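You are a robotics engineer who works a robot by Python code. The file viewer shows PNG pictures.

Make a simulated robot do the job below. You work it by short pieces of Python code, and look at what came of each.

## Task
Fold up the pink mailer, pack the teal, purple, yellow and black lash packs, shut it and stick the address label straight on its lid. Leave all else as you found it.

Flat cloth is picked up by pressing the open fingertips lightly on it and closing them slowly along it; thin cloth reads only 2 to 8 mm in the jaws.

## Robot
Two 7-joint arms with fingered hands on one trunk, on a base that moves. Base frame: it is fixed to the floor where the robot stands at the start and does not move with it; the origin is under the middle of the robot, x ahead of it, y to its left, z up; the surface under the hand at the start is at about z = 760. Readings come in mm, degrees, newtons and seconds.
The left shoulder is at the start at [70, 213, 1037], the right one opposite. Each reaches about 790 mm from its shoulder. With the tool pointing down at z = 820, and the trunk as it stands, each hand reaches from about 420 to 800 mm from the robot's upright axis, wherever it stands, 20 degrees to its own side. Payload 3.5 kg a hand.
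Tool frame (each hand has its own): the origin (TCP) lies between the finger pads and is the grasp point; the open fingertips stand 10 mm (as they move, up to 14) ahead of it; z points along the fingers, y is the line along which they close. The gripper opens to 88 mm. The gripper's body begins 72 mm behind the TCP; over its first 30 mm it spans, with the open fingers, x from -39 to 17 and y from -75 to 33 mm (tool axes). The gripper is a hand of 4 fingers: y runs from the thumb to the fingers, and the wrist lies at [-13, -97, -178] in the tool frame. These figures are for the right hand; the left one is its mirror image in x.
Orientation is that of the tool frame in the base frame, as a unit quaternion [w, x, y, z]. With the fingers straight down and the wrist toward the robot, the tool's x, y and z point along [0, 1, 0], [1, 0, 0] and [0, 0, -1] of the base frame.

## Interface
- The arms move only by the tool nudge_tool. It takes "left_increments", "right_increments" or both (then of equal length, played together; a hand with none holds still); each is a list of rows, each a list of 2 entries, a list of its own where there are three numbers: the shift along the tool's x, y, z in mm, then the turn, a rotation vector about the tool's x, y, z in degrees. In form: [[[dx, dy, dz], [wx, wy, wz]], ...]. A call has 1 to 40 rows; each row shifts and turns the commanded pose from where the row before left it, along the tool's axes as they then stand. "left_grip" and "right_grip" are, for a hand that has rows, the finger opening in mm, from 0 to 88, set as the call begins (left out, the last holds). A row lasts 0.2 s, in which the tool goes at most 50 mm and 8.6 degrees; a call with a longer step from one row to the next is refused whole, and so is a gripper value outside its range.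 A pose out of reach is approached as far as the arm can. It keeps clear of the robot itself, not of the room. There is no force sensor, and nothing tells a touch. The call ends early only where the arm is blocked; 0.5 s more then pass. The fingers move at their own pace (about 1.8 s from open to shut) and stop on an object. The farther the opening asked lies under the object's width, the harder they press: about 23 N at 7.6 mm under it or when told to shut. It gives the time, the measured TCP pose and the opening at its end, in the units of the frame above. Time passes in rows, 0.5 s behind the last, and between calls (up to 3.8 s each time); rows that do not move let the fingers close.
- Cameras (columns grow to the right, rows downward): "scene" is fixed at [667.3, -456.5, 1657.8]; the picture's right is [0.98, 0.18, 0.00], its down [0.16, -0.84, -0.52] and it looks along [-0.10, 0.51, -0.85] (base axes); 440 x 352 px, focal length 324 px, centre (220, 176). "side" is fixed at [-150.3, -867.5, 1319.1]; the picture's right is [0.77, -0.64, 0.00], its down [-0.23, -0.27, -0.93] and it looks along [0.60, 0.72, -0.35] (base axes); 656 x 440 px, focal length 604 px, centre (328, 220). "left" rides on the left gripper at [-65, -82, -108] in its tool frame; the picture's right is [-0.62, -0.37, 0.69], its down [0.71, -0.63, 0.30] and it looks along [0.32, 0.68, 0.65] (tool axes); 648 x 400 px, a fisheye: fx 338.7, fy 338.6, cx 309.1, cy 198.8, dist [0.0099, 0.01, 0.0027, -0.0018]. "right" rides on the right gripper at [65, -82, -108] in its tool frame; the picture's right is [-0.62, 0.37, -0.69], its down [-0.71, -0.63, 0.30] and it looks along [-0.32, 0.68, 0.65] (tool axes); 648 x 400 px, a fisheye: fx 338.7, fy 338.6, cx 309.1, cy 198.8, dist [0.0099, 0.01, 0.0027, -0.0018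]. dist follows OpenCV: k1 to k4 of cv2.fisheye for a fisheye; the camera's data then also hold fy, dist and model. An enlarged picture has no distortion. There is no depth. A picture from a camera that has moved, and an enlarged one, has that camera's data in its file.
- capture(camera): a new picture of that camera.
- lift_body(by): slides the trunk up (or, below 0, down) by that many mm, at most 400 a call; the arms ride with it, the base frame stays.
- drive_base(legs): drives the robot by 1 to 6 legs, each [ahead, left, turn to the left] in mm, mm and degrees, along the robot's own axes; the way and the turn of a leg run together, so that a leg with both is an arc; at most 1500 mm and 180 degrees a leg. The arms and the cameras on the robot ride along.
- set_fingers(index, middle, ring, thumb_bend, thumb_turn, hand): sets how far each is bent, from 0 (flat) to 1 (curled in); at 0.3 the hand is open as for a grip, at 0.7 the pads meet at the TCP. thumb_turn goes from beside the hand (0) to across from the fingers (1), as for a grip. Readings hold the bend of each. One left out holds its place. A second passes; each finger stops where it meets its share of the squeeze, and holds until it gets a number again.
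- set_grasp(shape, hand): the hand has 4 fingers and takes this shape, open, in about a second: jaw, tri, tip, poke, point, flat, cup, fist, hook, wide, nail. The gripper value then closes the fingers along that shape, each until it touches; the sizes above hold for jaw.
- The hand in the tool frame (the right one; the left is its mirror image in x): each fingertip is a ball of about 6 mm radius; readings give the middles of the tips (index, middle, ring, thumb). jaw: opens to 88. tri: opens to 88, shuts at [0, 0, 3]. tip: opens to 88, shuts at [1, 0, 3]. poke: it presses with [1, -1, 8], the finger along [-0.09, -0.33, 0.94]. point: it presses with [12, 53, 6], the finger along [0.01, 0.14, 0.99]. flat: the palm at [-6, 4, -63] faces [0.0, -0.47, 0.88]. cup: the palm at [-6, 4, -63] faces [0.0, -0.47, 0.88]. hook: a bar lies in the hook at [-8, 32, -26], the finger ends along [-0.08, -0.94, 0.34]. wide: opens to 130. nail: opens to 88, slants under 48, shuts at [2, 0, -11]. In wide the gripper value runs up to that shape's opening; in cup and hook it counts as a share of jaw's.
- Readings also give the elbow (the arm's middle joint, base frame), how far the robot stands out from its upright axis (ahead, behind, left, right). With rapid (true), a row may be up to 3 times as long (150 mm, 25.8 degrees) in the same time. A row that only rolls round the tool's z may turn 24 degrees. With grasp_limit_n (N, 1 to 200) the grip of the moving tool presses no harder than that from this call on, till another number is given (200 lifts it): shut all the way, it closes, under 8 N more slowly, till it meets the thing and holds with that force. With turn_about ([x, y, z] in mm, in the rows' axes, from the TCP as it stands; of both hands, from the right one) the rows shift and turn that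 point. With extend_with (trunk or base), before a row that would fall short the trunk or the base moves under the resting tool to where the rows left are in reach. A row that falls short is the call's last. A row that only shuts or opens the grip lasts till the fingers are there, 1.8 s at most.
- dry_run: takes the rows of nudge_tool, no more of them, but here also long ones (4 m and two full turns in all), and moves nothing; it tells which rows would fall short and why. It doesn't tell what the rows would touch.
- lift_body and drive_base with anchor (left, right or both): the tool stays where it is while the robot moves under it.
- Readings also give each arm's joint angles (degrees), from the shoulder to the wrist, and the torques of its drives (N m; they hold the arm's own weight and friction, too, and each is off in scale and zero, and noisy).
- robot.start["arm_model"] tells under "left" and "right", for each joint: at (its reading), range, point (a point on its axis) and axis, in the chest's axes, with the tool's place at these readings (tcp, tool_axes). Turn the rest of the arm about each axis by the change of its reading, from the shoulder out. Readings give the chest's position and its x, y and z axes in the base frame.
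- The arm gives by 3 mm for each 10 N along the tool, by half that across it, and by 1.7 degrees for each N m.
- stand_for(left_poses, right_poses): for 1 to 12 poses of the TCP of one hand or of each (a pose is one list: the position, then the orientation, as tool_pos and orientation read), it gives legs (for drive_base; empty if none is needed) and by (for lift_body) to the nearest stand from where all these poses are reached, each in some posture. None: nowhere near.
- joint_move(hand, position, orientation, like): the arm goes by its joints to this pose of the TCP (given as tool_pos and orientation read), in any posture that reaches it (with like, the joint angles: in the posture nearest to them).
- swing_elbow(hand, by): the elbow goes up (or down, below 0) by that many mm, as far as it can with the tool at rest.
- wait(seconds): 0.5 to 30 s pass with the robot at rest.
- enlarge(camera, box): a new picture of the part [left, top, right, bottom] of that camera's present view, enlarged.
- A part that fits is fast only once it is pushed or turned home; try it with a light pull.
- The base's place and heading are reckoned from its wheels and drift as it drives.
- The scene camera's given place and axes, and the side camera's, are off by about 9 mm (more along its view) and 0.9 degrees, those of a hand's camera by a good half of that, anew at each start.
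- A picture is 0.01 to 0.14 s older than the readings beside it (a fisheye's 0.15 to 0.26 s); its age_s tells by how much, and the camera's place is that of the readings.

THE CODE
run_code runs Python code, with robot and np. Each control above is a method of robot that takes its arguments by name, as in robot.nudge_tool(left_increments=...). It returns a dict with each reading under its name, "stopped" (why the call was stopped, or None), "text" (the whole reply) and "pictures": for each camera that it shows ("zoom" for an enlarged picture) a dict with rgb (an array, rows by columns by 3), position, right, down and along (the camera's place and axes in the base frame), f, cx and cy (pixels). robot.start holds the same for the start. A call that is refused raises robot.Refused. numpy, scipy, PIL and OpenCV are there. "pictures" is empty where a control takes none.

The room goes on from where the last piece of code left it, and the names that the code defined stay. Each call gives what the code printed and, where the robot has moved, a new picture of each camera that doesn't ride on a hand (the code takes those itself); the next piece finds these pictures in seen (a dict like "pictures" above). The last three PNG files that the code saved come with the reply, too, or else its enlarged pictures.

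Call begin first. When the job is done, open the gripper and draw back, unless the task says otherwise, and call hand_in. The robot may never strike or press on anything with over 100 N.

Request:
begin()

```text
The code runs in /workdir/runs/start0.
t: 0.0
left_tool_pos: [463.3, 319.0, 974.6]
left_orientation: [-0.001, 0.707, 0.707, -0.001]
left_grip_width: 87.6
left_shape: jaw
left_bend: [0.3, 0.3, 0.3, 0.3, 0.97]
left_fingertips: [[-4.8, 49.7, 2.1], [8.2, 50.0, 3.1], [23.9, 49.9, 0.3], [-0.2, -49.6, 0.2]]
left_joint angles: [165.9, -5.4, -35.1, 121.2, -30.6, -12.7, -12.8]
left_joint torques: [11.08, -1.85, -1.42, -5.22, -0.23, 0.45, 0.0]
left_elbow: [166.8, 203.2, 1316.0]
right_tool_pos: [566.7, -117.5, 1058.9]
right_orientation: [-0.001, 0.707, 0.707, -0.001]
right_grip_width: 87.6
right_shape: jaw
right_bend: [0.3, 0.3, 0.3, 0.3, 0.97]
right_fingertips: [[5.4, 49.9, 2.5], [-9.4, 49.9, 2.5], [-23.0, 49.8, 0.2], [0.2, -49.8, 1.6]]
right_joint angles: [153.6, 10.7, 38.7, 87.6, 44.8, -27.7, -13.9]
right_joint torques: [11.42, -0.03, 3.55, -6.71, -0.03, 0.38, -0.18]
right_elbow: [221.3, -249.8, 1288.2]
trunk travel left (down, up): [-600.0, 240.0]
robot x, y, heading: [3.4, 3.3, -0.2]
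stands out: [632.0, 265.0, 374.0, 321.0]
chest position: [3.7, 0.8, 1036.8]
chest axes: [[1.0, 0.0, -0.0027], [0.0, 1.0, -0.0004], [0.0027, 0.0004, 1.0]]
at 0 s; pictures: scene, side
```

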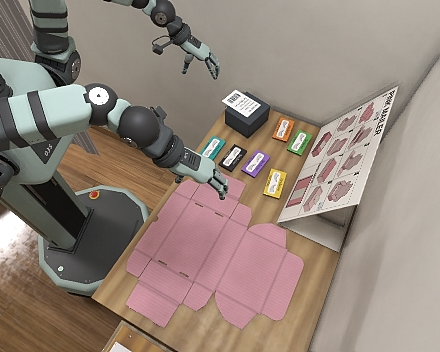

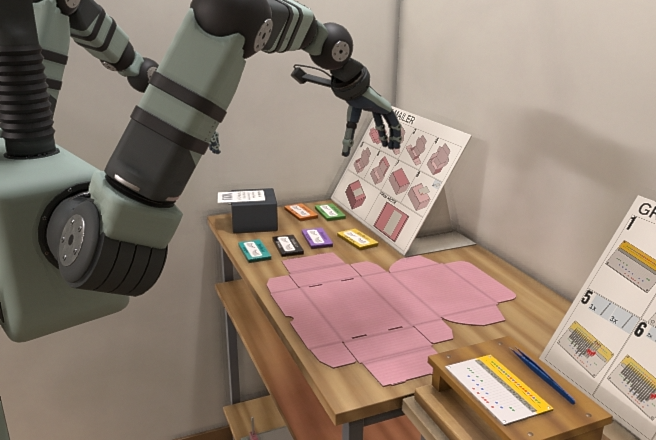

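```python
from PIL import Image
import json
def save(p,name):
    Image.fromarray(p['rgb']).save(name)
print(robot.start.keys())
print(robot.start['arm_model'])
r=robot.enlarge(camera='scene',box=[270,70,410,240]); print(r['text']); save(r['pictures']['zoom'],'a.png')
r=robot.enlarge(camera='side',box=[325,100,480,260]); save(r['pictures']['zoom'],'b.png')
r=robot.enlarge(camera='scene',box=[110,160,320,340]); save(r['pictures']['zoom'],'c.png')
print(r['pictures']['zoom']['rgb'].shape)
```

```text
dict_keys(['stopped', 'text', 't', 'left_tool_pos', 'left_orientation', 'left_grip_width', 'left_shape', 'left_bend', 'left_fingertips', 'left_joint angles', 'left_joint torques', 'left_elbow', 'right_tool_pos', 'right_orientation', 'right_grip_width', 'right_shape', 'right_bend', 'right_fingertips', 'right_joint angles', 'right_joint torques', 'right_elbow', 'trunk travel left (down, up)', 'robot x, y, heading', 'stands out', 'chest position', 'chest axes', 'pictures', 'arm_model'])
{'left': {'at': [165.88, -5.39, -35.14, 121.21, -30.61, -12.75, -12.85], 'range': [[-66.0, 170.0], [-23.0, 147.0], [-147.0, 147.0], [2.0, 144.0], [-84.0, 84.0], [-115.0, 115.0], [-172.0, 172.0]], 'point': [[67.2, 145.0, 0.4], [67.2, 212.5, 0.4], [88.4, 204.2, 86.0], [161.4, 201.3, 281.3], [304.7, 327.0, 164.7], [359.8, 330.6, 118.0], [393.1, 330.6, 74.2]], 'axis': [[0.0, -1.0, -0.0004], [-0.9704, -0.0001, 0.2413], [-0.2403, 0.0942, -0.9661], [-0.5401, 0.814, 0.2137], [0.6234, 0.2164, 0.7513], [0.177, -0.9751, 0.134], [-0.6052, -0.0005, 0.7961]], 'slides': [False, False, False, False, False, False, False], 'tcp': [457.4, 318.1, -59.4], 'tool_axes': [[0.0, 1.0, 0.0006], [1.0, 0.0, 0.0043], [0.0043, 0.0006, -1.0]]}, 'right': {'at': [153.56, 10.75, 38.67, 87.55, 44.83, -27.71, -13.88], 'range': [[-66.0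, 170.0], [-23.0, 147.0], [-147.0, 147.0], [2.0, 144.0], [-84.0, 84.0], [-115.0, 115.0], [-172.0, 172.0]], 'point': [[67.2, -145.8, 0.3], [67.2, -213.3, 0.3], [105.7, -229.8, 78.2], [217.3, -250.6, 253.2], [399.4, -122.6, 233.9], [464.2, -130.7, 202.7], [497.5, -130.6, 159.0]], 'axis': [[0.0, -1.0, -0.0004], [0.8966, 0.0002, -0.4428], [0.4351, -0.1868, 0.8808], [-0.4958, 0.7669, 0.4075], [-0.4026, 0.2128, -0.8903], [-0.1909, -0.9707, -0.1457], [0.6053, 0.0005, -0.796]], 'slides': [False, False, False, False, False, False, False], 'tcp': [561.8, -117.9, 25.3], 'tool_axes': [[0.0, 1.0, 0.0006], [1.0, 0.0, 0.0044], [0.0044, 0.0006, -1.0]]}}
2.07 times; it has an f, cx and cy of its own
(352, 440, 3)
at 0 s; pictures: a.png, b.png, c.png
```

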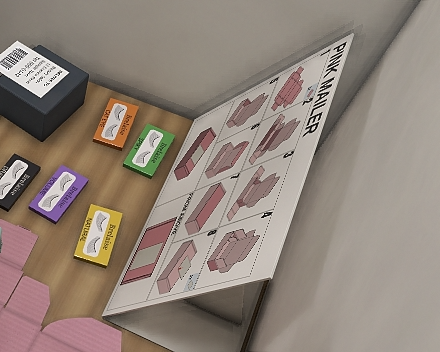

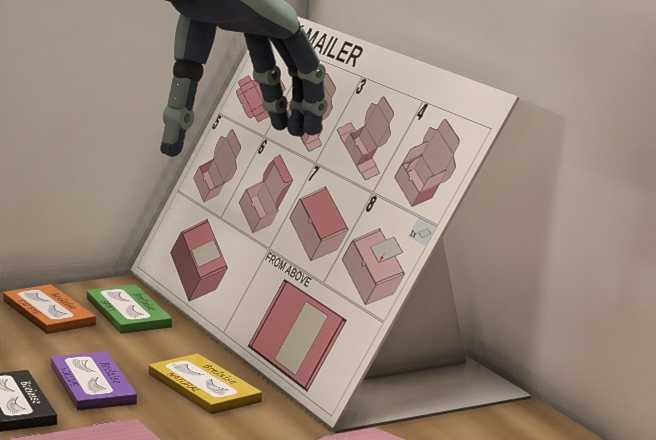

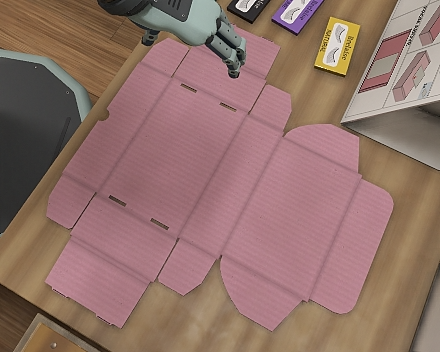

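```python
r=robot.capture(camera='left'); save(r['pictures']['left'],'a.png'); print({k:v for k,v in r['pictures']['left'].items() if k!='rgb'})
r=robot.capture(camera='right'); save(r['pictures']['right'],'b.png')
r=robot.enlarge(camera='side',box=[360,110,470,200]); save(r['pictures']['zoom'],'c.png');print({k:v for k,v in r['pictures']['zoom'].items() if k!='rgb'})
```

```text
{'position': array([ 381.4,  254.6, 1082.6]), 'right': array([-0.3697, -0.6194, -0.6927]), 'down': array([-0.6296,  0.7152, -0.3035]), 'along': array([ 0.6834,  0.3239, -0.6543]), 'f': 338.7, 'cx': 309.1, 'cy': 198.8, 'fy': 338.6, 'dist': array([ 0.0099,  0.01  ,  0.0027, -0.0018]), 'model': 'fisheye', 'age_s': 0.178}
{'position': array([-150.3, -867.5, 1319.1]), 'right': array([ 0.7706, -0.6373,  0.    ]), 'down': array([-0.2262, -0.2736, -0.9349]), 'along': array([ 0.5958,  0.7204, -0.355 ]), 'f': 2955.1, 'cx': -97.3, 'cy': 537.8, 'age_s': 0.097}
at 0 s; pictures: a.png, b.png, c.png
```

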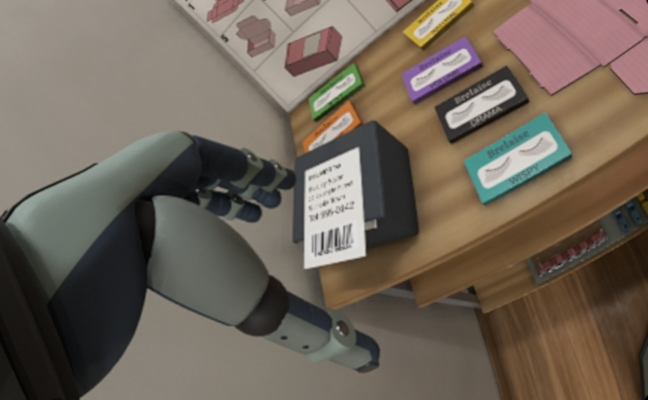

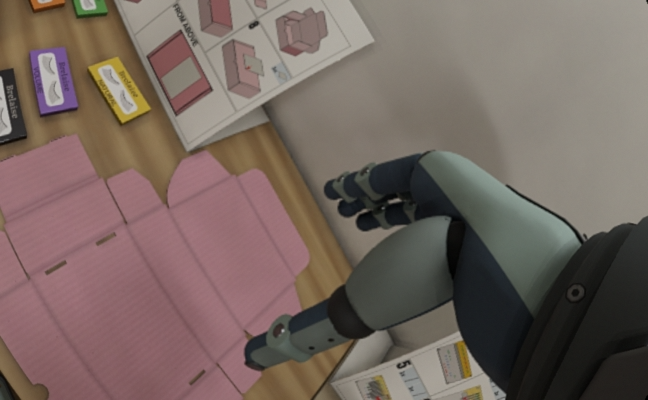

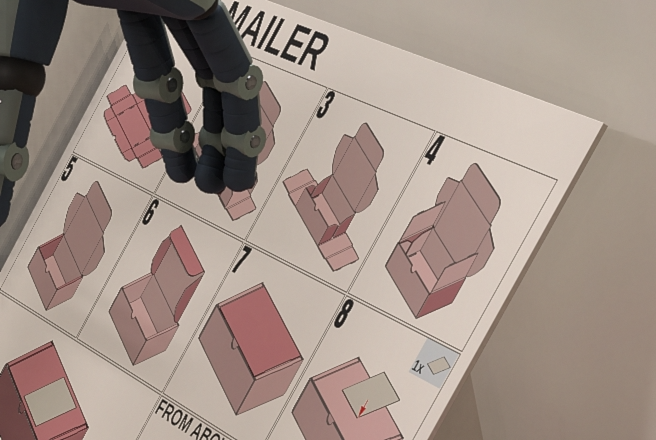

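```python
import cv2
from scipy.spatial.transform import Rotation as Rot
np.set_printoptions(precision=1,suppress=True)
def proj(p,P):
    P=np.asarray(P,float); d=P-np.asarray(p['position'])
    x=d@np.asarray(p['right']); y=d@np.asarray(p['down']); z=d@np.asarray(p['along'])
    if p.get('model')=='fisheye':
        r=np.hypot(x,y); th=np.arctan2(r,z); k=p['dist']
        td=th*(1+k[0]*th**2+k[1]*th**4+k[2]*th**6+k[3]*th**8)
        s=td/np.maximum(r,1e-9)
        return np.stack([p['cx']+p['f']*x*s,p['cy']+p.get('fy',p['f'])*y*s],-1)
    z=np.where(z>1,z,1e-3)
    return np.stack([p['cx']+p['f']*x/z,p['cy']+p['f']*y/z],-1)
def ray(p,u,v):
    x=(u-p['cx'])/p['f']; y=(v-p['cy'])/p.get('fy',p['f'])
    if p.get('model')=='fisheye':
        td=np.hypot(x,y); th=td;k=p['dist']
        for i in range(20): th=td/(1+k[0]*th**2+k[1]*th**4+k[2]*th**6+k[3]*th**8)
        s=np.sin(th)/max(td,1e-9); d=np.array([x*s,y*s,np.cos(th)])
    else: d=np.array([x,y,1.]); d/=np.linalg.norm(d)
    return d[0]*np.asarray(p['right'])+d[1]*np.asarray(p['down'])+d[2]*np.asarray(p['along'])
def hit(p,u,v,z=760):
    d=ray(p,u,v); o=np.asarray(p['position']); return o+d*(z-o[2])/d[2]
def tri(obs):
    A=np.zeros((3,3));b=np.zeros(3)
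    for p,u,v in obs:
        d=ray(p,u,v);M=np.eye(3)-np.outer(d,d);A+=M;b+=M@np.asarray(p['position'])
    X=np.linalg.solve(A,b)
    return X,[float(np.linalg.norm(np.cross(X-np.asarray(p['position']),ray(p,u,v)))) for p,u,v in obs]
def ortho(p,x0,x1,y0,y1,z=760,s=1.5,grid=50):
    # picture up = +x, picture left = +y
    H=int((x1-x0)*s);W=int((y1-y0)*s)
    xs=x1-(np.arange(H))/s; ys=y1-(np.arange(W))/s
    X,Y=np.meshgrid(xs,ys,indexing='ij')
    uv=proj(p,np.stack([X,Y,np.full_like(X,z)],-1)).astype(np.float32)
    im=cv2.remap(np.ascontiguousarray(p['rgb']),uv[...,0],uv[...,1],cv2.INTER_CUBIC)
    if grid:
        for gx in range(int(np.ceil(x0/grid)*grid),int(x1),grid):
            for gy in range(int(np.ceil(y0/grid)*grid),int(y1),grid):
                cv2.drawMarker(im,(int(round((y1-gy)*s)),int(round((x1-gx)*s))),(0,0,255),cv2.MARKER_CROSS,7,1)
            cv2.putText(im,str(gx),(0,int((x1-gx)*s)+4),0,0.4,(255,255,0),1)
        for gy in range(int(np.ceil(y0/grid)*grid),int(y1),grid):
            cv2.putText(im,str(gy),(int((y1-gy)*s)-12,12),0,0.4,(255,255,0),1)
    return im
def sv(im,name): Image.fromarray(im).save(name)
def cap(c): return robot.capture(camera=c)['pictures'][c]
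def zoom(c,box): return robot.enlarge(camera=c,box=[int(b) for b in box])['pictures']['zoom']
z1=zoom('scene',[85,80,365,345])
sv(ortho(z1,330,950,-520,420,s=1.3),'a.png')
z2=zoom('side',[200,170,530,420])
sv(ortho(z2,330,950,-520,420,s=1.3),'b.png')
pr=cap('right')
sv(ortho(pr,330,950,-520,420,s=1.3),'c.png')
```

```text
at 0 s; pictures: a.png, b.png, c.png
```

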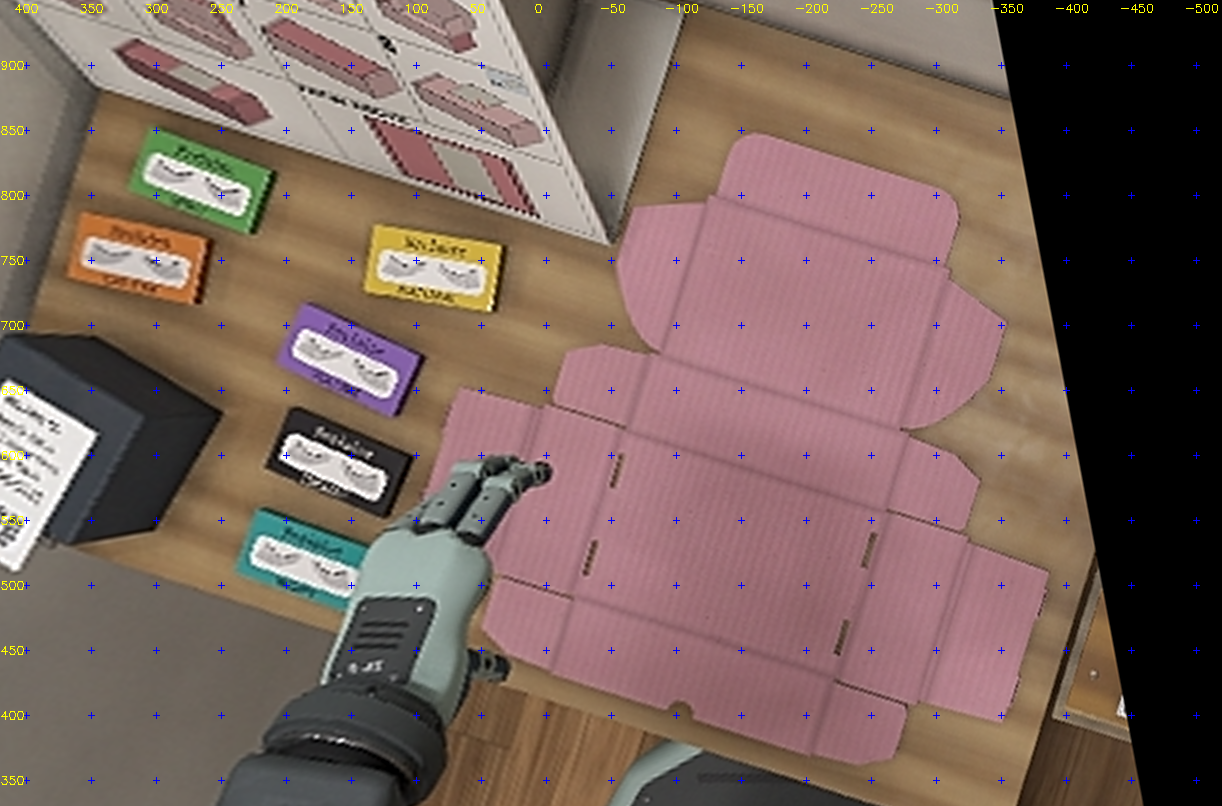

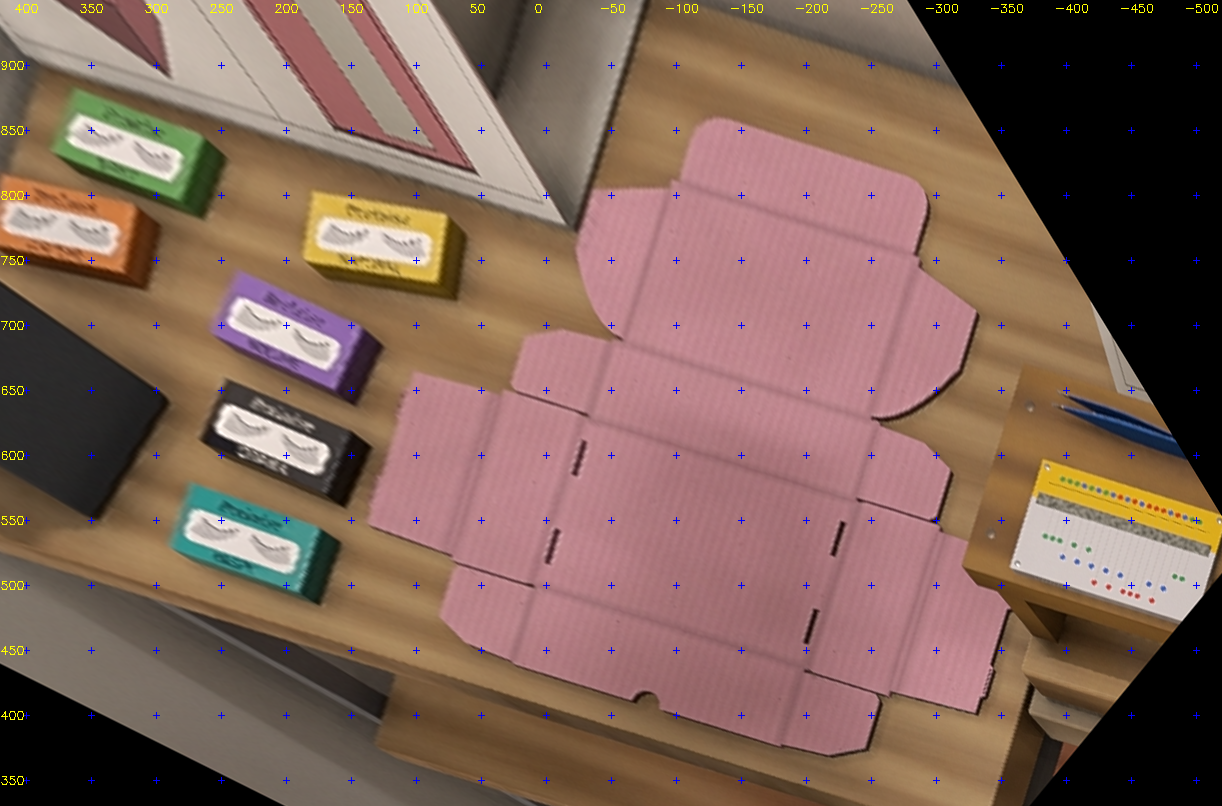

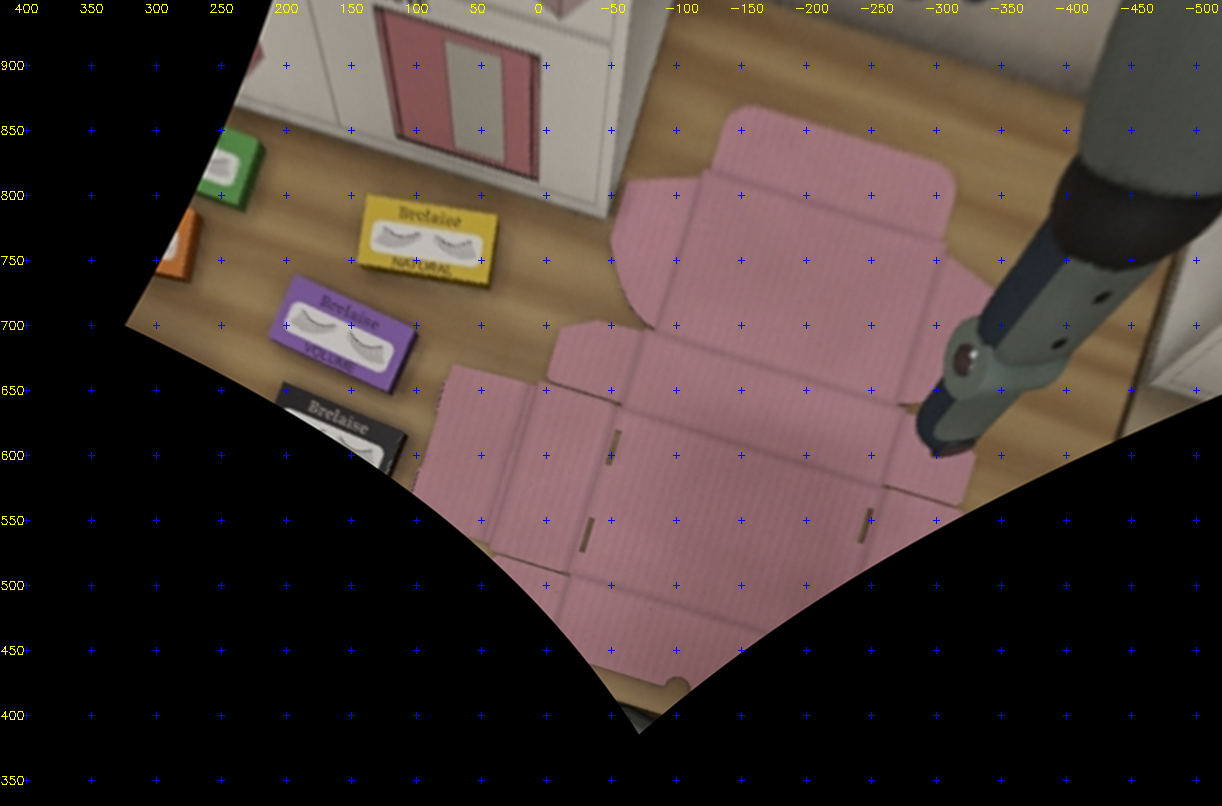

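```python
import time
z=zoom('right',[130,0,380,155]); save(z,'a.png')
z=zoom('side',[330,310,440,395]); save(z,'b.png')
z=zoom('side',[420,260,530,345]); save(z,'c.png')
```

```text
at 0 s; pictures: a.png, b.png, c.png
```

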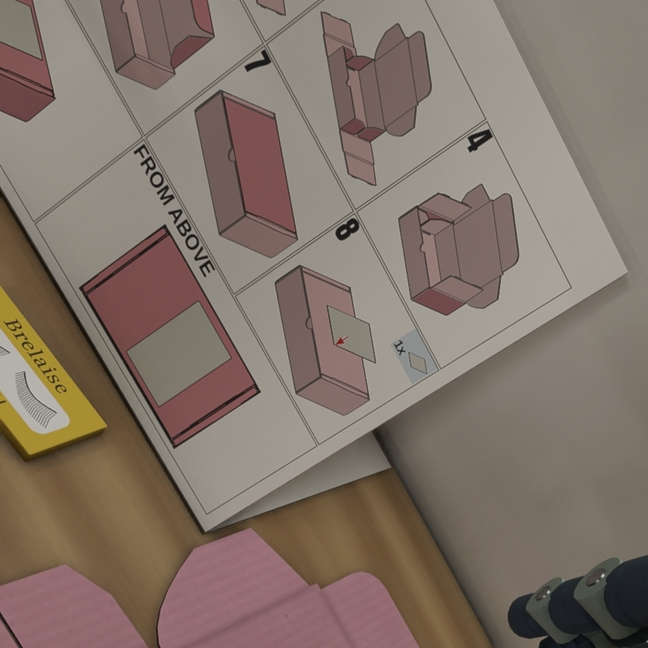

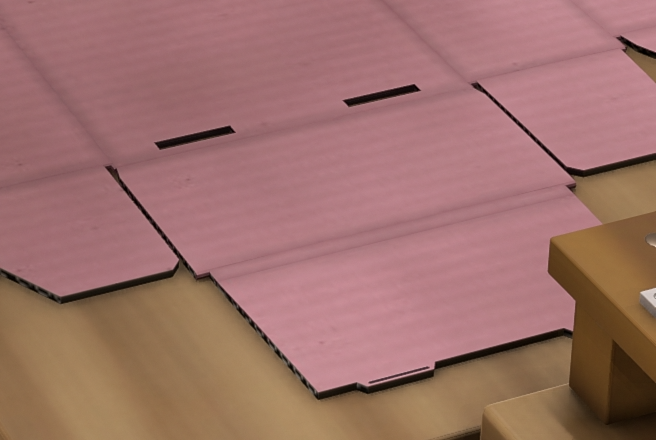

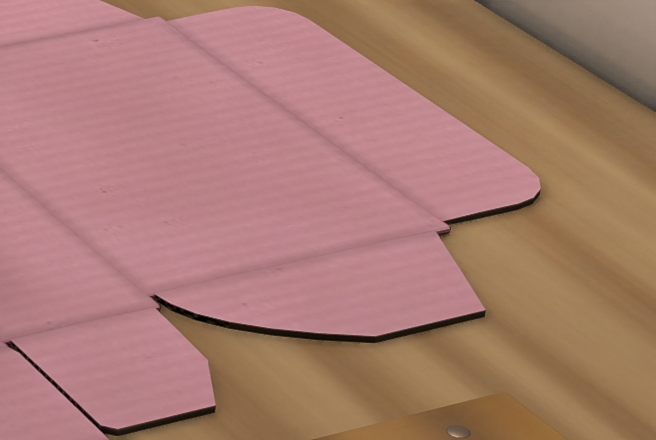

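```python
S=dict(robot.start)
def q2R(q): return Rot.from_quat([q[1],q[2],q[3],q[0]]).as_matrix()
def R2q(R):
    q=Rot.from_matrix(R).as_quat(); return [float(q[3]),float(q[0]),float(q[1]),float(q[2])]
def upd(r):
    for k,v in r.items():
        if k not in('pictures',): S[k]=v
    return r
def pose(h): return np.array(S[h+'_tool_pos'],float),q2R(S[h+'_orientation'])
CMD={h:pose(h) for h in('left','right')}
def Rz(a): return Rot.from_euler('z',a,degrees=True).as_matrix()
def Ry(a): return Rot.from_euler('y',a,degrees=True).as_matrix()
def Rx(a): return Rot.from_euler('x',a,degrees=True).as_matrix()
RD=np.array([[0,1,0],[1,0,0],[0,0,-1.]]).T
def interp(p0,R0,p1,R1,step=40,astep=8,n=None):
    rv=Rot.from_matrix(R0.T@R1).as_rotvec()
    if n is None: n=max(1,int(np.ceil(np.linalg.norm(p1-p0)/step-1e-6)),int(np.ceil(np.degrees(np.linalg.norm(rv))/astep-1e-6)))
    return [(p0+(p1-p0)*i/n,R0@Rot.from_rotvec(rv*i/n).as_matrix()) for i in range(1,n+1)]
def torows(p0,R0,path):
    rows=[]
    for p,R in path:
        rows.append([[float(v) for v in R0.T@(p-p0)],[float(v) for v in np.degrees(Rot.from_matrix(R0.T@R).as_rotvec())]])
        p0,R0=p,R
    return rows
r=robot.nudge_tool(right_increments=torows(*CMD['right'],interp(*CMD['right'],np.array([560,-20,1080.]),Rz(20)@RD)))
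upd(r);print(r['text']); print(r['pictures'].keys())
p=cap('right');save(p,'a.png')
```

```text
t: 1.7
left_tool_pos: [463.5, 319.5, 974.8]
left_orientation: [-0.001, 0.707, 0.707, -0.001]
left_grip_width: 87.6
left_shape: jaw
left_bend: [0.3, 0.3, 0.3, 0.3, 0.97]
left_fingertips: [[-4.8, 49.7, 2.1], [8.2, 50.0, 3.1], [23.9, 49.9, 0.3], [-0.2, -49.6, 0.2]]
left_joint angles: [165.9, -5.4, -35.2, 121.1, -30.6, -12.9, -12.8]
left_joint torques: [11.22, -1.5, -1.46, -5.23, -0.29, 0.45, 0.01]
left_elbow: [166.8, 203.2, 1316.0]
right_tool_pos: [560.4, -19.5, 1080.3]
right_orientation: [0.001, 0.574, 0.819, -0.001]
right_grip_width: 87.6
right_shape: jaw
right_bend: [0.3, 0.3, 0.3, 0.3, 0.97]
right_fingertips: [[5.4, 49.9, 2.5], [-9.4, 49.9, 2.5], [-23.0, 49.8, 0.2], [0.2, -49.8, 1.6]]
right_joint angles: [151.4, 4.1, 43.9, 79.5, 36.4, -34.8, -22.1]
right_joint torques: [12.16, 2.31, 3.37, -6.38, -0.08, 0.3, -0.05]
right_elbow: [228.7, -214.0, 1287.8]
right joints allow a turn about the tool's z of: [40.0, -70.0]
trunk travel left (down, up): [-600.0, 240.0]
robot x, y, heading: [3.4, 3.3, -0.2]
stands out: [626.0, 265.0, 375.0, 285.0]
chest position: [3.8, 1.1, 1036.8]
chest axes: [[1.0, 0.0, -0.0028], [0.0, 1.0, -0.0007], [0.0028, 0.0007, 1.0]]
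dict_keys([])
at 2 s; pictures: scene, side, a.png
```

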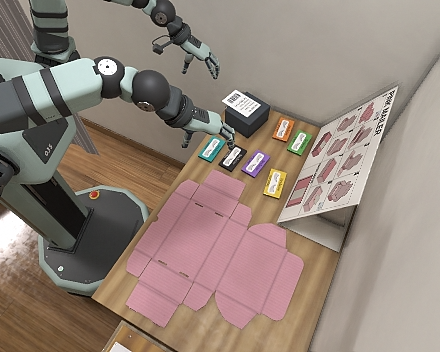

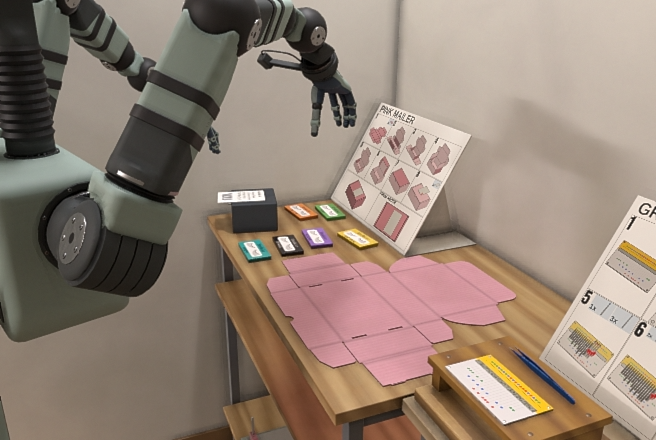

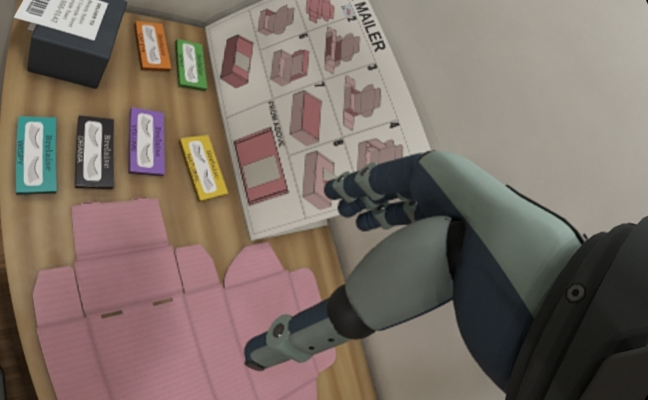

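```python
CMD['right']=(np.array([560,-20,1080.]),Rz(20)@RD)
z=zoom('right',[250,0,400,130]); sv(np.rot90(z['rgb']).copy(),'a.png')
z=zoom('right',[210,0,330,130]); sv(np.rot90(z['rgb']).copy(),'b.png')
z=zoom('side',[360,100,440,155]); save(z,'c.png')
```

```text
at 2 s; pictures: a.png, b.png, c.png
```

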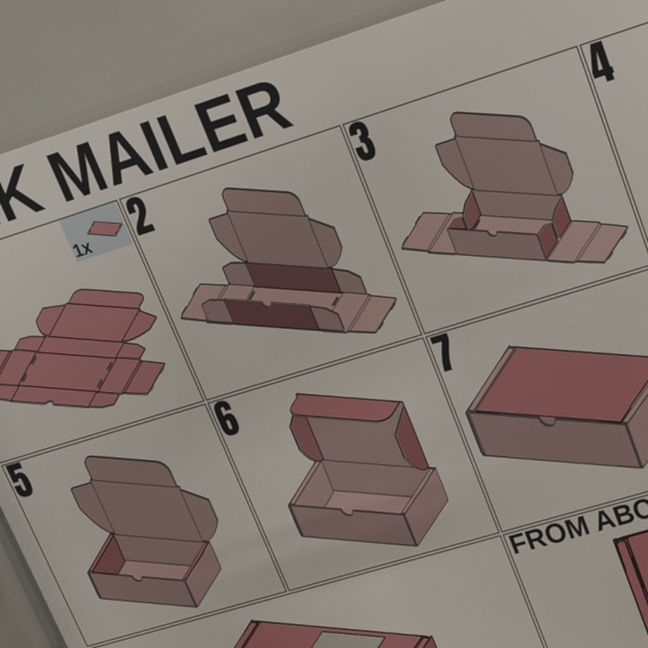

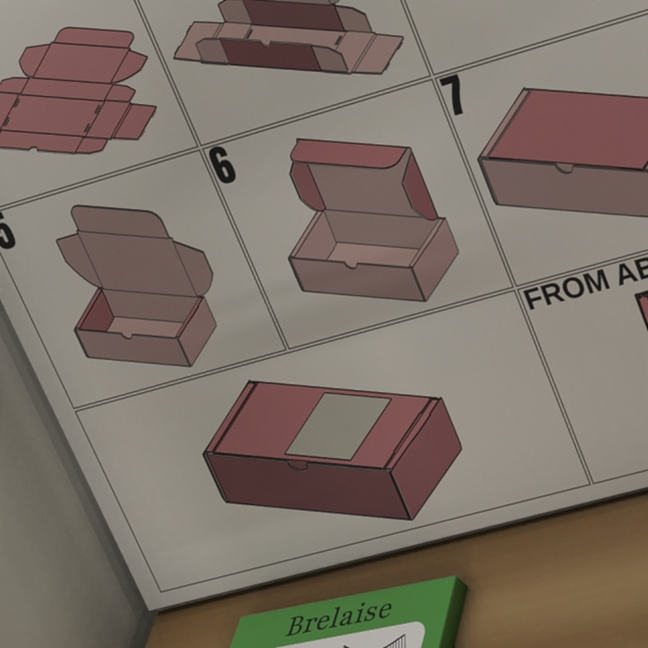

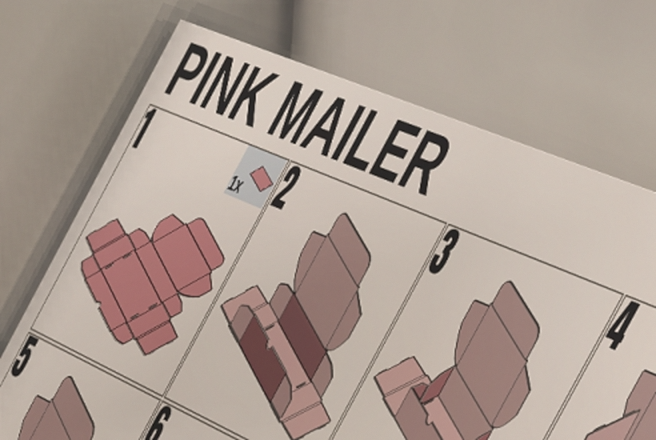

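```python
def sync(h=None):
    for k in (['left','right'] if h is None else [h]): CMD[k]=pose(k)
r=upd(robot.nudge_tool(right_increments=torows(*CMD['right'],interp(*CMD['right'],np.array([520,-180,1030.]),RD))))
r=upd(robot.drive_base(legs=[[-40,25,0],[0,0,-17]]))
print(r['text']); sync()
```

```text
t: 5.9
left_tool_pos: [495.3, 193.6, 975.1]
left_orientation: [-0.001, 0.804, 0.594, -0.001]
left_grip_width: 87.6
left_shape: jaw
left_bend: [0.3, 0.3, 0.3, 0.3, 0.97]
left_fingertips: [[-4.8, 49.7, 2.1], [8.2, 50.0, 3.1], [23.9, 49.9, 0.3], [-0.2, -49.6, 0.2]]
left_joint angles: [165.8, -5.4, -35.2, 121.1, -30.6, -12.8, -12.8]
left_joint torques: [10.94, -1.42, -1.3, -5.39, -0.33, 0.53, 0.0]
left_elbow: [177.6, 168.4, 1317.3]
right_tool_pos: [402.1, -299.9, 1027.3]
right_orientation: [0.0, 0.804, 0.594, 0.0]
right_grip_width: 87.6
right_shape: jaw
right_bend: [0.3, 0.3, 0.3, 0.3, 0.97]
right_fingertips: [[5.4, 49.9, 2.5], [-9.4, 49.9, 2.5], [-23.0, 49.8, 0.2], [0.2, -49.8, 1.6]]
right_joint angles: [160.6, 24.3, 35.2, 106.9, 44.4, -18.7, -14.8]
right_joint torques: [10.01, -3.1, 4.02, -6.73, 0.01, 0.3, -0.25]
right_elbow: [40.6, -334.7, 1290.8]
trunk travel left (down, up): [-600.0, 240.0]
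robot x, y, heading: [-41.5, 22.4, -16.9]
stands out: [583.0, 265.0, 375.0, 391.0]
chest position: [-39.3, 24.3, 1037.4]
chest axes: [[0.9556, -0.2948, -0.0022], [0.2948, 0.9556, -0.0006], [0.0023, -0.0001, 1.0]]
at 6 s; pictures: scene, side
```

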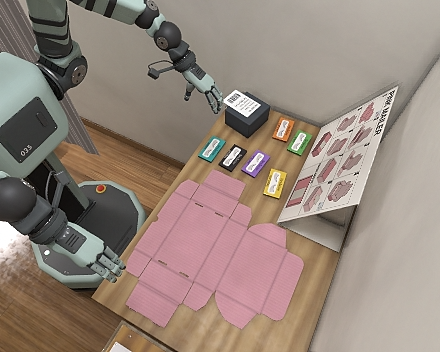

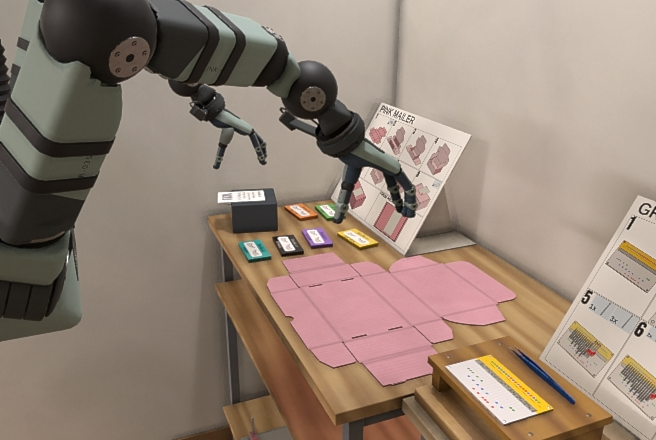

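```python
WO=np.array([-40.,23,0]); WR=Rz(-17)
def toW(p): return (np.asarray(p,float)-WO)@WR
def frW(p): return np.asarray(p,float)@WR.T+WO
def pose(h): return toW(S[h+'_tool_pos']),WR.T@q2R(S[h+'_orientation'])
sync()
CAL={c:(np.zeros(3),np.zeros(3)) for c in('left','right','scene','side')}
def fixpic(p,c):
    q=dict(p); q['cam']=c
    q['raw']=(toW(p['position']),WR.T@np.array([p['right'],p['down'],p['along']],float).T)
    if c in('left','right'): q['tool']=pose(c)
    return recal(q)
def recal(q,cal=None):
    c=q['cam']; dt,dr=(cal or CAL)[c]; o,R=q['raw']
    dR=Rot.from_rotvec(dr).as_matrix()
    if c in('left','right'):
        Rt=q['tool'][1]; o2=o+Rt@dt; R2=Rt@dR@Rt.T@R
    else: o2=o+dt; R2=dR@R
    q=dict(q); q['position']=o2; q['right'],q['down'],q['along']=R2.T
    return q
def cap(c): return fixpic(robot.capture(camera=c)['pictures'][c],c)
def zoom(c,box): return fixpic(robot.enlarge(camera=c,box=[int(round(b)) for b in box])['pictures']['zoom'],c)
AM=robot.start['arm_model']
def chest(): return toW(S['chest position']),WR.T@np.array(S['chest axes']).T
def fk(h,q,full=False):
    m=AM[h]; R=np.eye(3); t=np.zeros(3); pts=[];axs=[]
    for i in range(7):
        a=np.array(m['axis'][i]);a=a/np.linalg.norm(a); p=np.array(m['point'][i])
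        pts.append(R@p+t); axs.append(R@a)
        Ri=Rot.from_rotvec(a*np.radians(q[i]-m['at'][i])).as_matrix()
        t=t+R@(p-Ri@p); R=R@Ri
    P=R@np.array(m['tcp'])+t; Rt=R@np.array(m['tool_axes']).T
    return (P,Rt,np.array(pts),np.array(axs)) if full else (P,Rt)
print(chest())
for h in('left','right'):
    P,R=fk(h,S[h+'_joint angles']); o,C=chest(); print(o+C@P,pose(h)[0]); print(np.round(C@R,3))
def brief():
    for h in('left','right'):
        p,R=pose(h); e=p-CMD[h][0]; a=np.degrees(Rot.from_matrix(R@CMD[h][1].T).as_rotvec())
        print(h,'p',p,'err',e,'aerr',a,'w',S[h+'_grip_width'],'q',S[h+'_joint angles'])
    if S.get('stopped'): print('STOPPED',S['stopped'])
def run(L=None,R=None,lg=None,rg=None,quiet=False,**kw):
    # L,R: lists of (p,R) poses, one per row
    n=max(len(L or []),len(R or [])); paths={}
    for h,P in(('left',L),('right',R)):
        if P: paths[h]=list(P)+[P[-1]]*(n-len(P))
    i=0
    while i<n:
        a=dict(kw)
        for h,P in paths.items():
            a[h+'_increments']=torows(*CMD[h],P[i:i+40])
        if i==0:
            if lg is not None: a['left_grip']=lg
            if rg is not None: a['right_grip']=rg
        r=upd(robot.nudge_tool(**a))
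        for h,P in paths.items(): CMD[h]=P[i:i+40][-1]
        if r['stopped']:
            print('STOPPED:',r['stopped']); brief(); sync(); return False
        i+=40
    if not quiet: brief()
    return True
def path(h,wps,step=40,astep=8):
    p0,R0=CMD[h]; out=[]
    for w in wps:
        p1=p0 if w[0] is None else np.array(w[0],float); R1=R0 if len(w)<2 or w[1] is None else w[1]
        st=w[2] if len(w)>2 else step
        out+=interp(p0,R0,p1,R1,st,astep); p0,R0=p1,R1
    return out
def go(h,p=None,R=None,step=40,g=None,astep=8,**kw):
    P=path(h,[(p,R)],step,astep)
    return run(L=P,lg=g,**kw) if h=='left' else run(R=P,rg=g,**kw)
views=[]
go('right',[560,-130,950],RD)
p=cap('right');views.append(p);save(p,'a.png')
go('left',[560,200,950],RD)
p=cap('left');views.append(p);save(p,'b.png')
z=zoom('scene',[110,135,320,335]); sv(ortho(z,400,950,-300,560,s=1.4),'c.png')
```

```text
(array([   0.3,    1.4, 1037.4]), array([[ 1.,  0.,  0.],
       [-0.,  1.,  0.],
       [-0., -0.,  1.]]))
[458.6 319.  976.8] [462.  319.7 975.1]
[[ 0.  1.  0.]
 [ 1. -0.  0.]
 [ 0.  0. -1.]]
[ 513.8 -180.4 1029.6] [ 517.2 -179.5 1027.3]
[[-0.  1.  0.]
 [ 1.  0.  0.]
 [ 0.  0. -1.]]
left p [461.9 319.1 975.3] err [-0.1 -0.6  0.2] aerr [0. 0. 0.] w 87.6 q [165.9, -5.4, -35.2, 121.2, -30.6, -12.8, -12.9]
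right p [ 560.9 -131.   951.1] err [ 0.9 -1.   1.1] aerr [ 0.   0.  -0.1] w 87.6 q [146.1, 15.5, 36.6, 101.9, 39.8, -9.2, -8.5]
left p [562.9 198.7 948.1] err [ 2.9 -1.3 -1.9] aerr [-0.   0.2 -0.1] w 88.0 q [153.9, -12.6, -13.9, 105.1, -18.5, -11.9, 8.8]
right p [ 562.3 -131.4  950.1] err [ 2.3 -1.4  0.1] aerr [ 0.1 -0.1 -0.1] w 87.6 q [146.2, 15.6, 36.6, 102.0, 39.8, -9.2, -8.5]
at 9 s; pictures: scene, side, a.png, b.png, c.png
```

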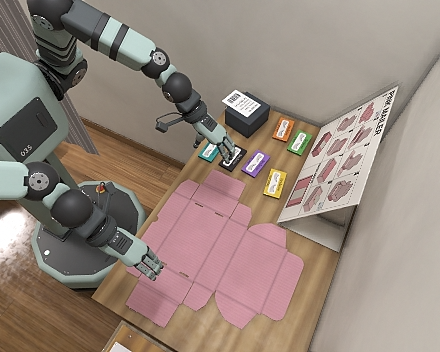

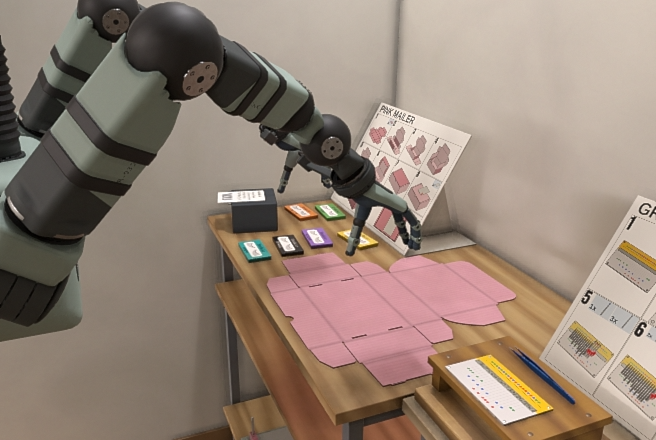

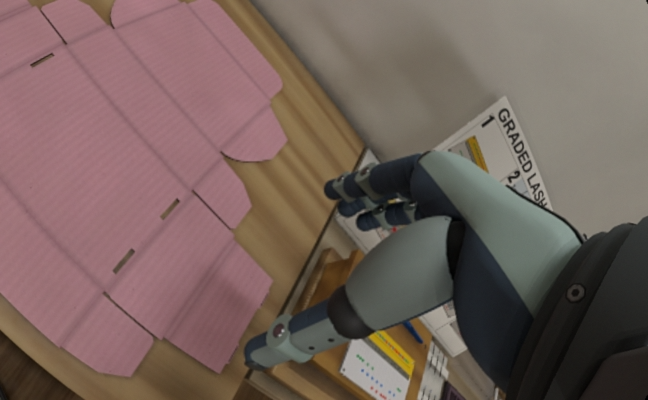

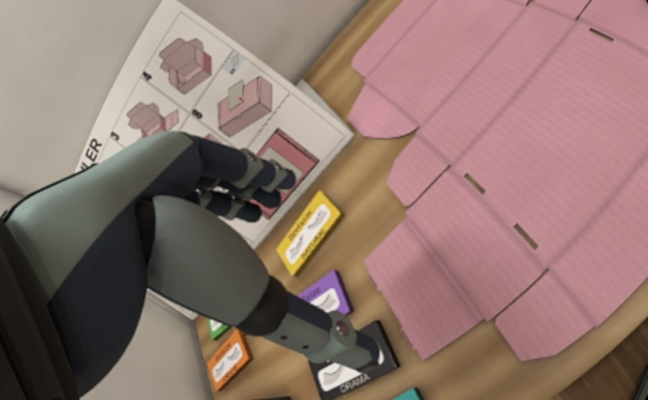

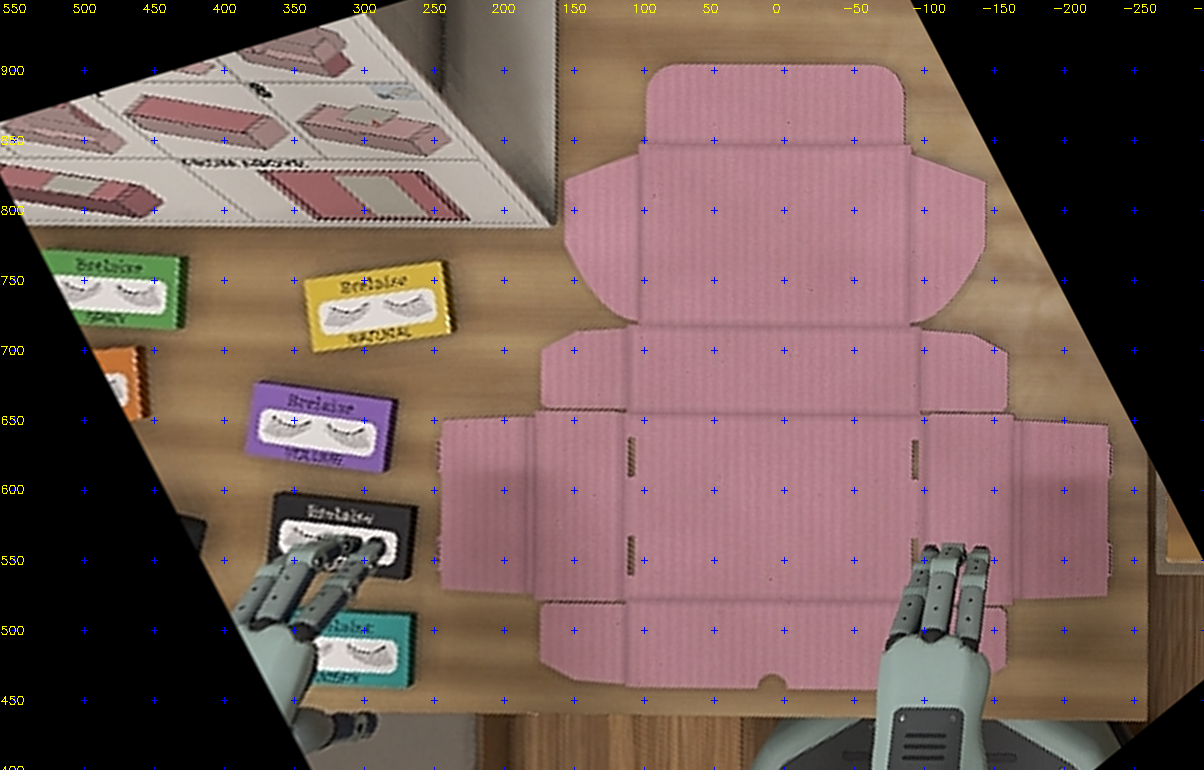

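```python
views=[]
def still(): upd(robot.wait(seconds=0.6))
go('left',[520,300,1000],RD,quiet=True)
for p_,R_ in [([560,-130,950],RD),([600,-60,1000],Rz(30)@RD),([560,-40,900],Rz(55)@RD),([620,-120,980],Ry(20)@RD),([540,-60,960],Rz(10)@Rx(-15)@RD),([680,-110,900],Rz(20)@Ry(15)@RD)]:
    ok=go('right',p_,R_,quiet=True); still(); views.append(cap('right')); print(ok,pose('right')[0]-p_)
go('right',[520,-280,1000],RD,quiet=True)
for p_,R_ in [([560,150,950],RD),([600,80,1000],Rz(-30)@RD),([560,60,900],Rz(-55)@RD),([620,140,980],Ry(20)@RD),([540,80,960],Rz(-10)@Rx(15)@RD),([660,110,920],Rz(-20)@Ry(15)@RD)]:
    ok=go('left',p_,R_,quiet=True); still(); views.append(cap('left')); print(ok,pose('left')[0]-p_)
go('left',[520,300,1000],RD); still()
views.append(zoom('scene',[110,160,320,335])); views.append(zoom('side',[255,235,525,395]))
ims=[ortho(v,430,930,-260,280,z=763,s=0.6,grid=0) for v in views]
ims+= [np.zeros_like(ims[0])]*2
sv(np.vstack([np.hstack(ims[i*4:i*4+4]) for i in range(4)]),'a.png')
```

```text
True [ 0.1 -0.9  1.6]
True [ 0.4 -0.6  0.2]
True [-0.  -2.1  0.9]
True [ 2.3 -1.8 -0.5]
True [ 1.8 -1.5 -1.2]
True [ 2.6 -0.5  1.4]
True [ 0.5 -2.1  0.8]
True [ 0.4 -1.1  0.2]
True [-2.1 -0.3 -0.2]
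True [-0.3 -1.5  0.9]
True [ 1.2 -1.1 -0.5]
True [ 1.3 -1.6  0.7]
left p [ 518.5  299.9 1000.1] err [-1.5 -0.1  0.1] aerr [ 0.3 -0.2 -0.1] w 88.0 q [166.6, 33.9, 15.2, 107.9, 34.9, -17.2, -29.3]
right p [ 521.4 -281.8 1001.7] err [ 1.4 -1.8  1.7] aerr [ 0.2 -0.1  0.4] w 87.4 q [161.8, 38.4, 26.6, 106.8, 44.7, -15.2, -30.9]
at 44 s; pictures: scene, side, a.png
```

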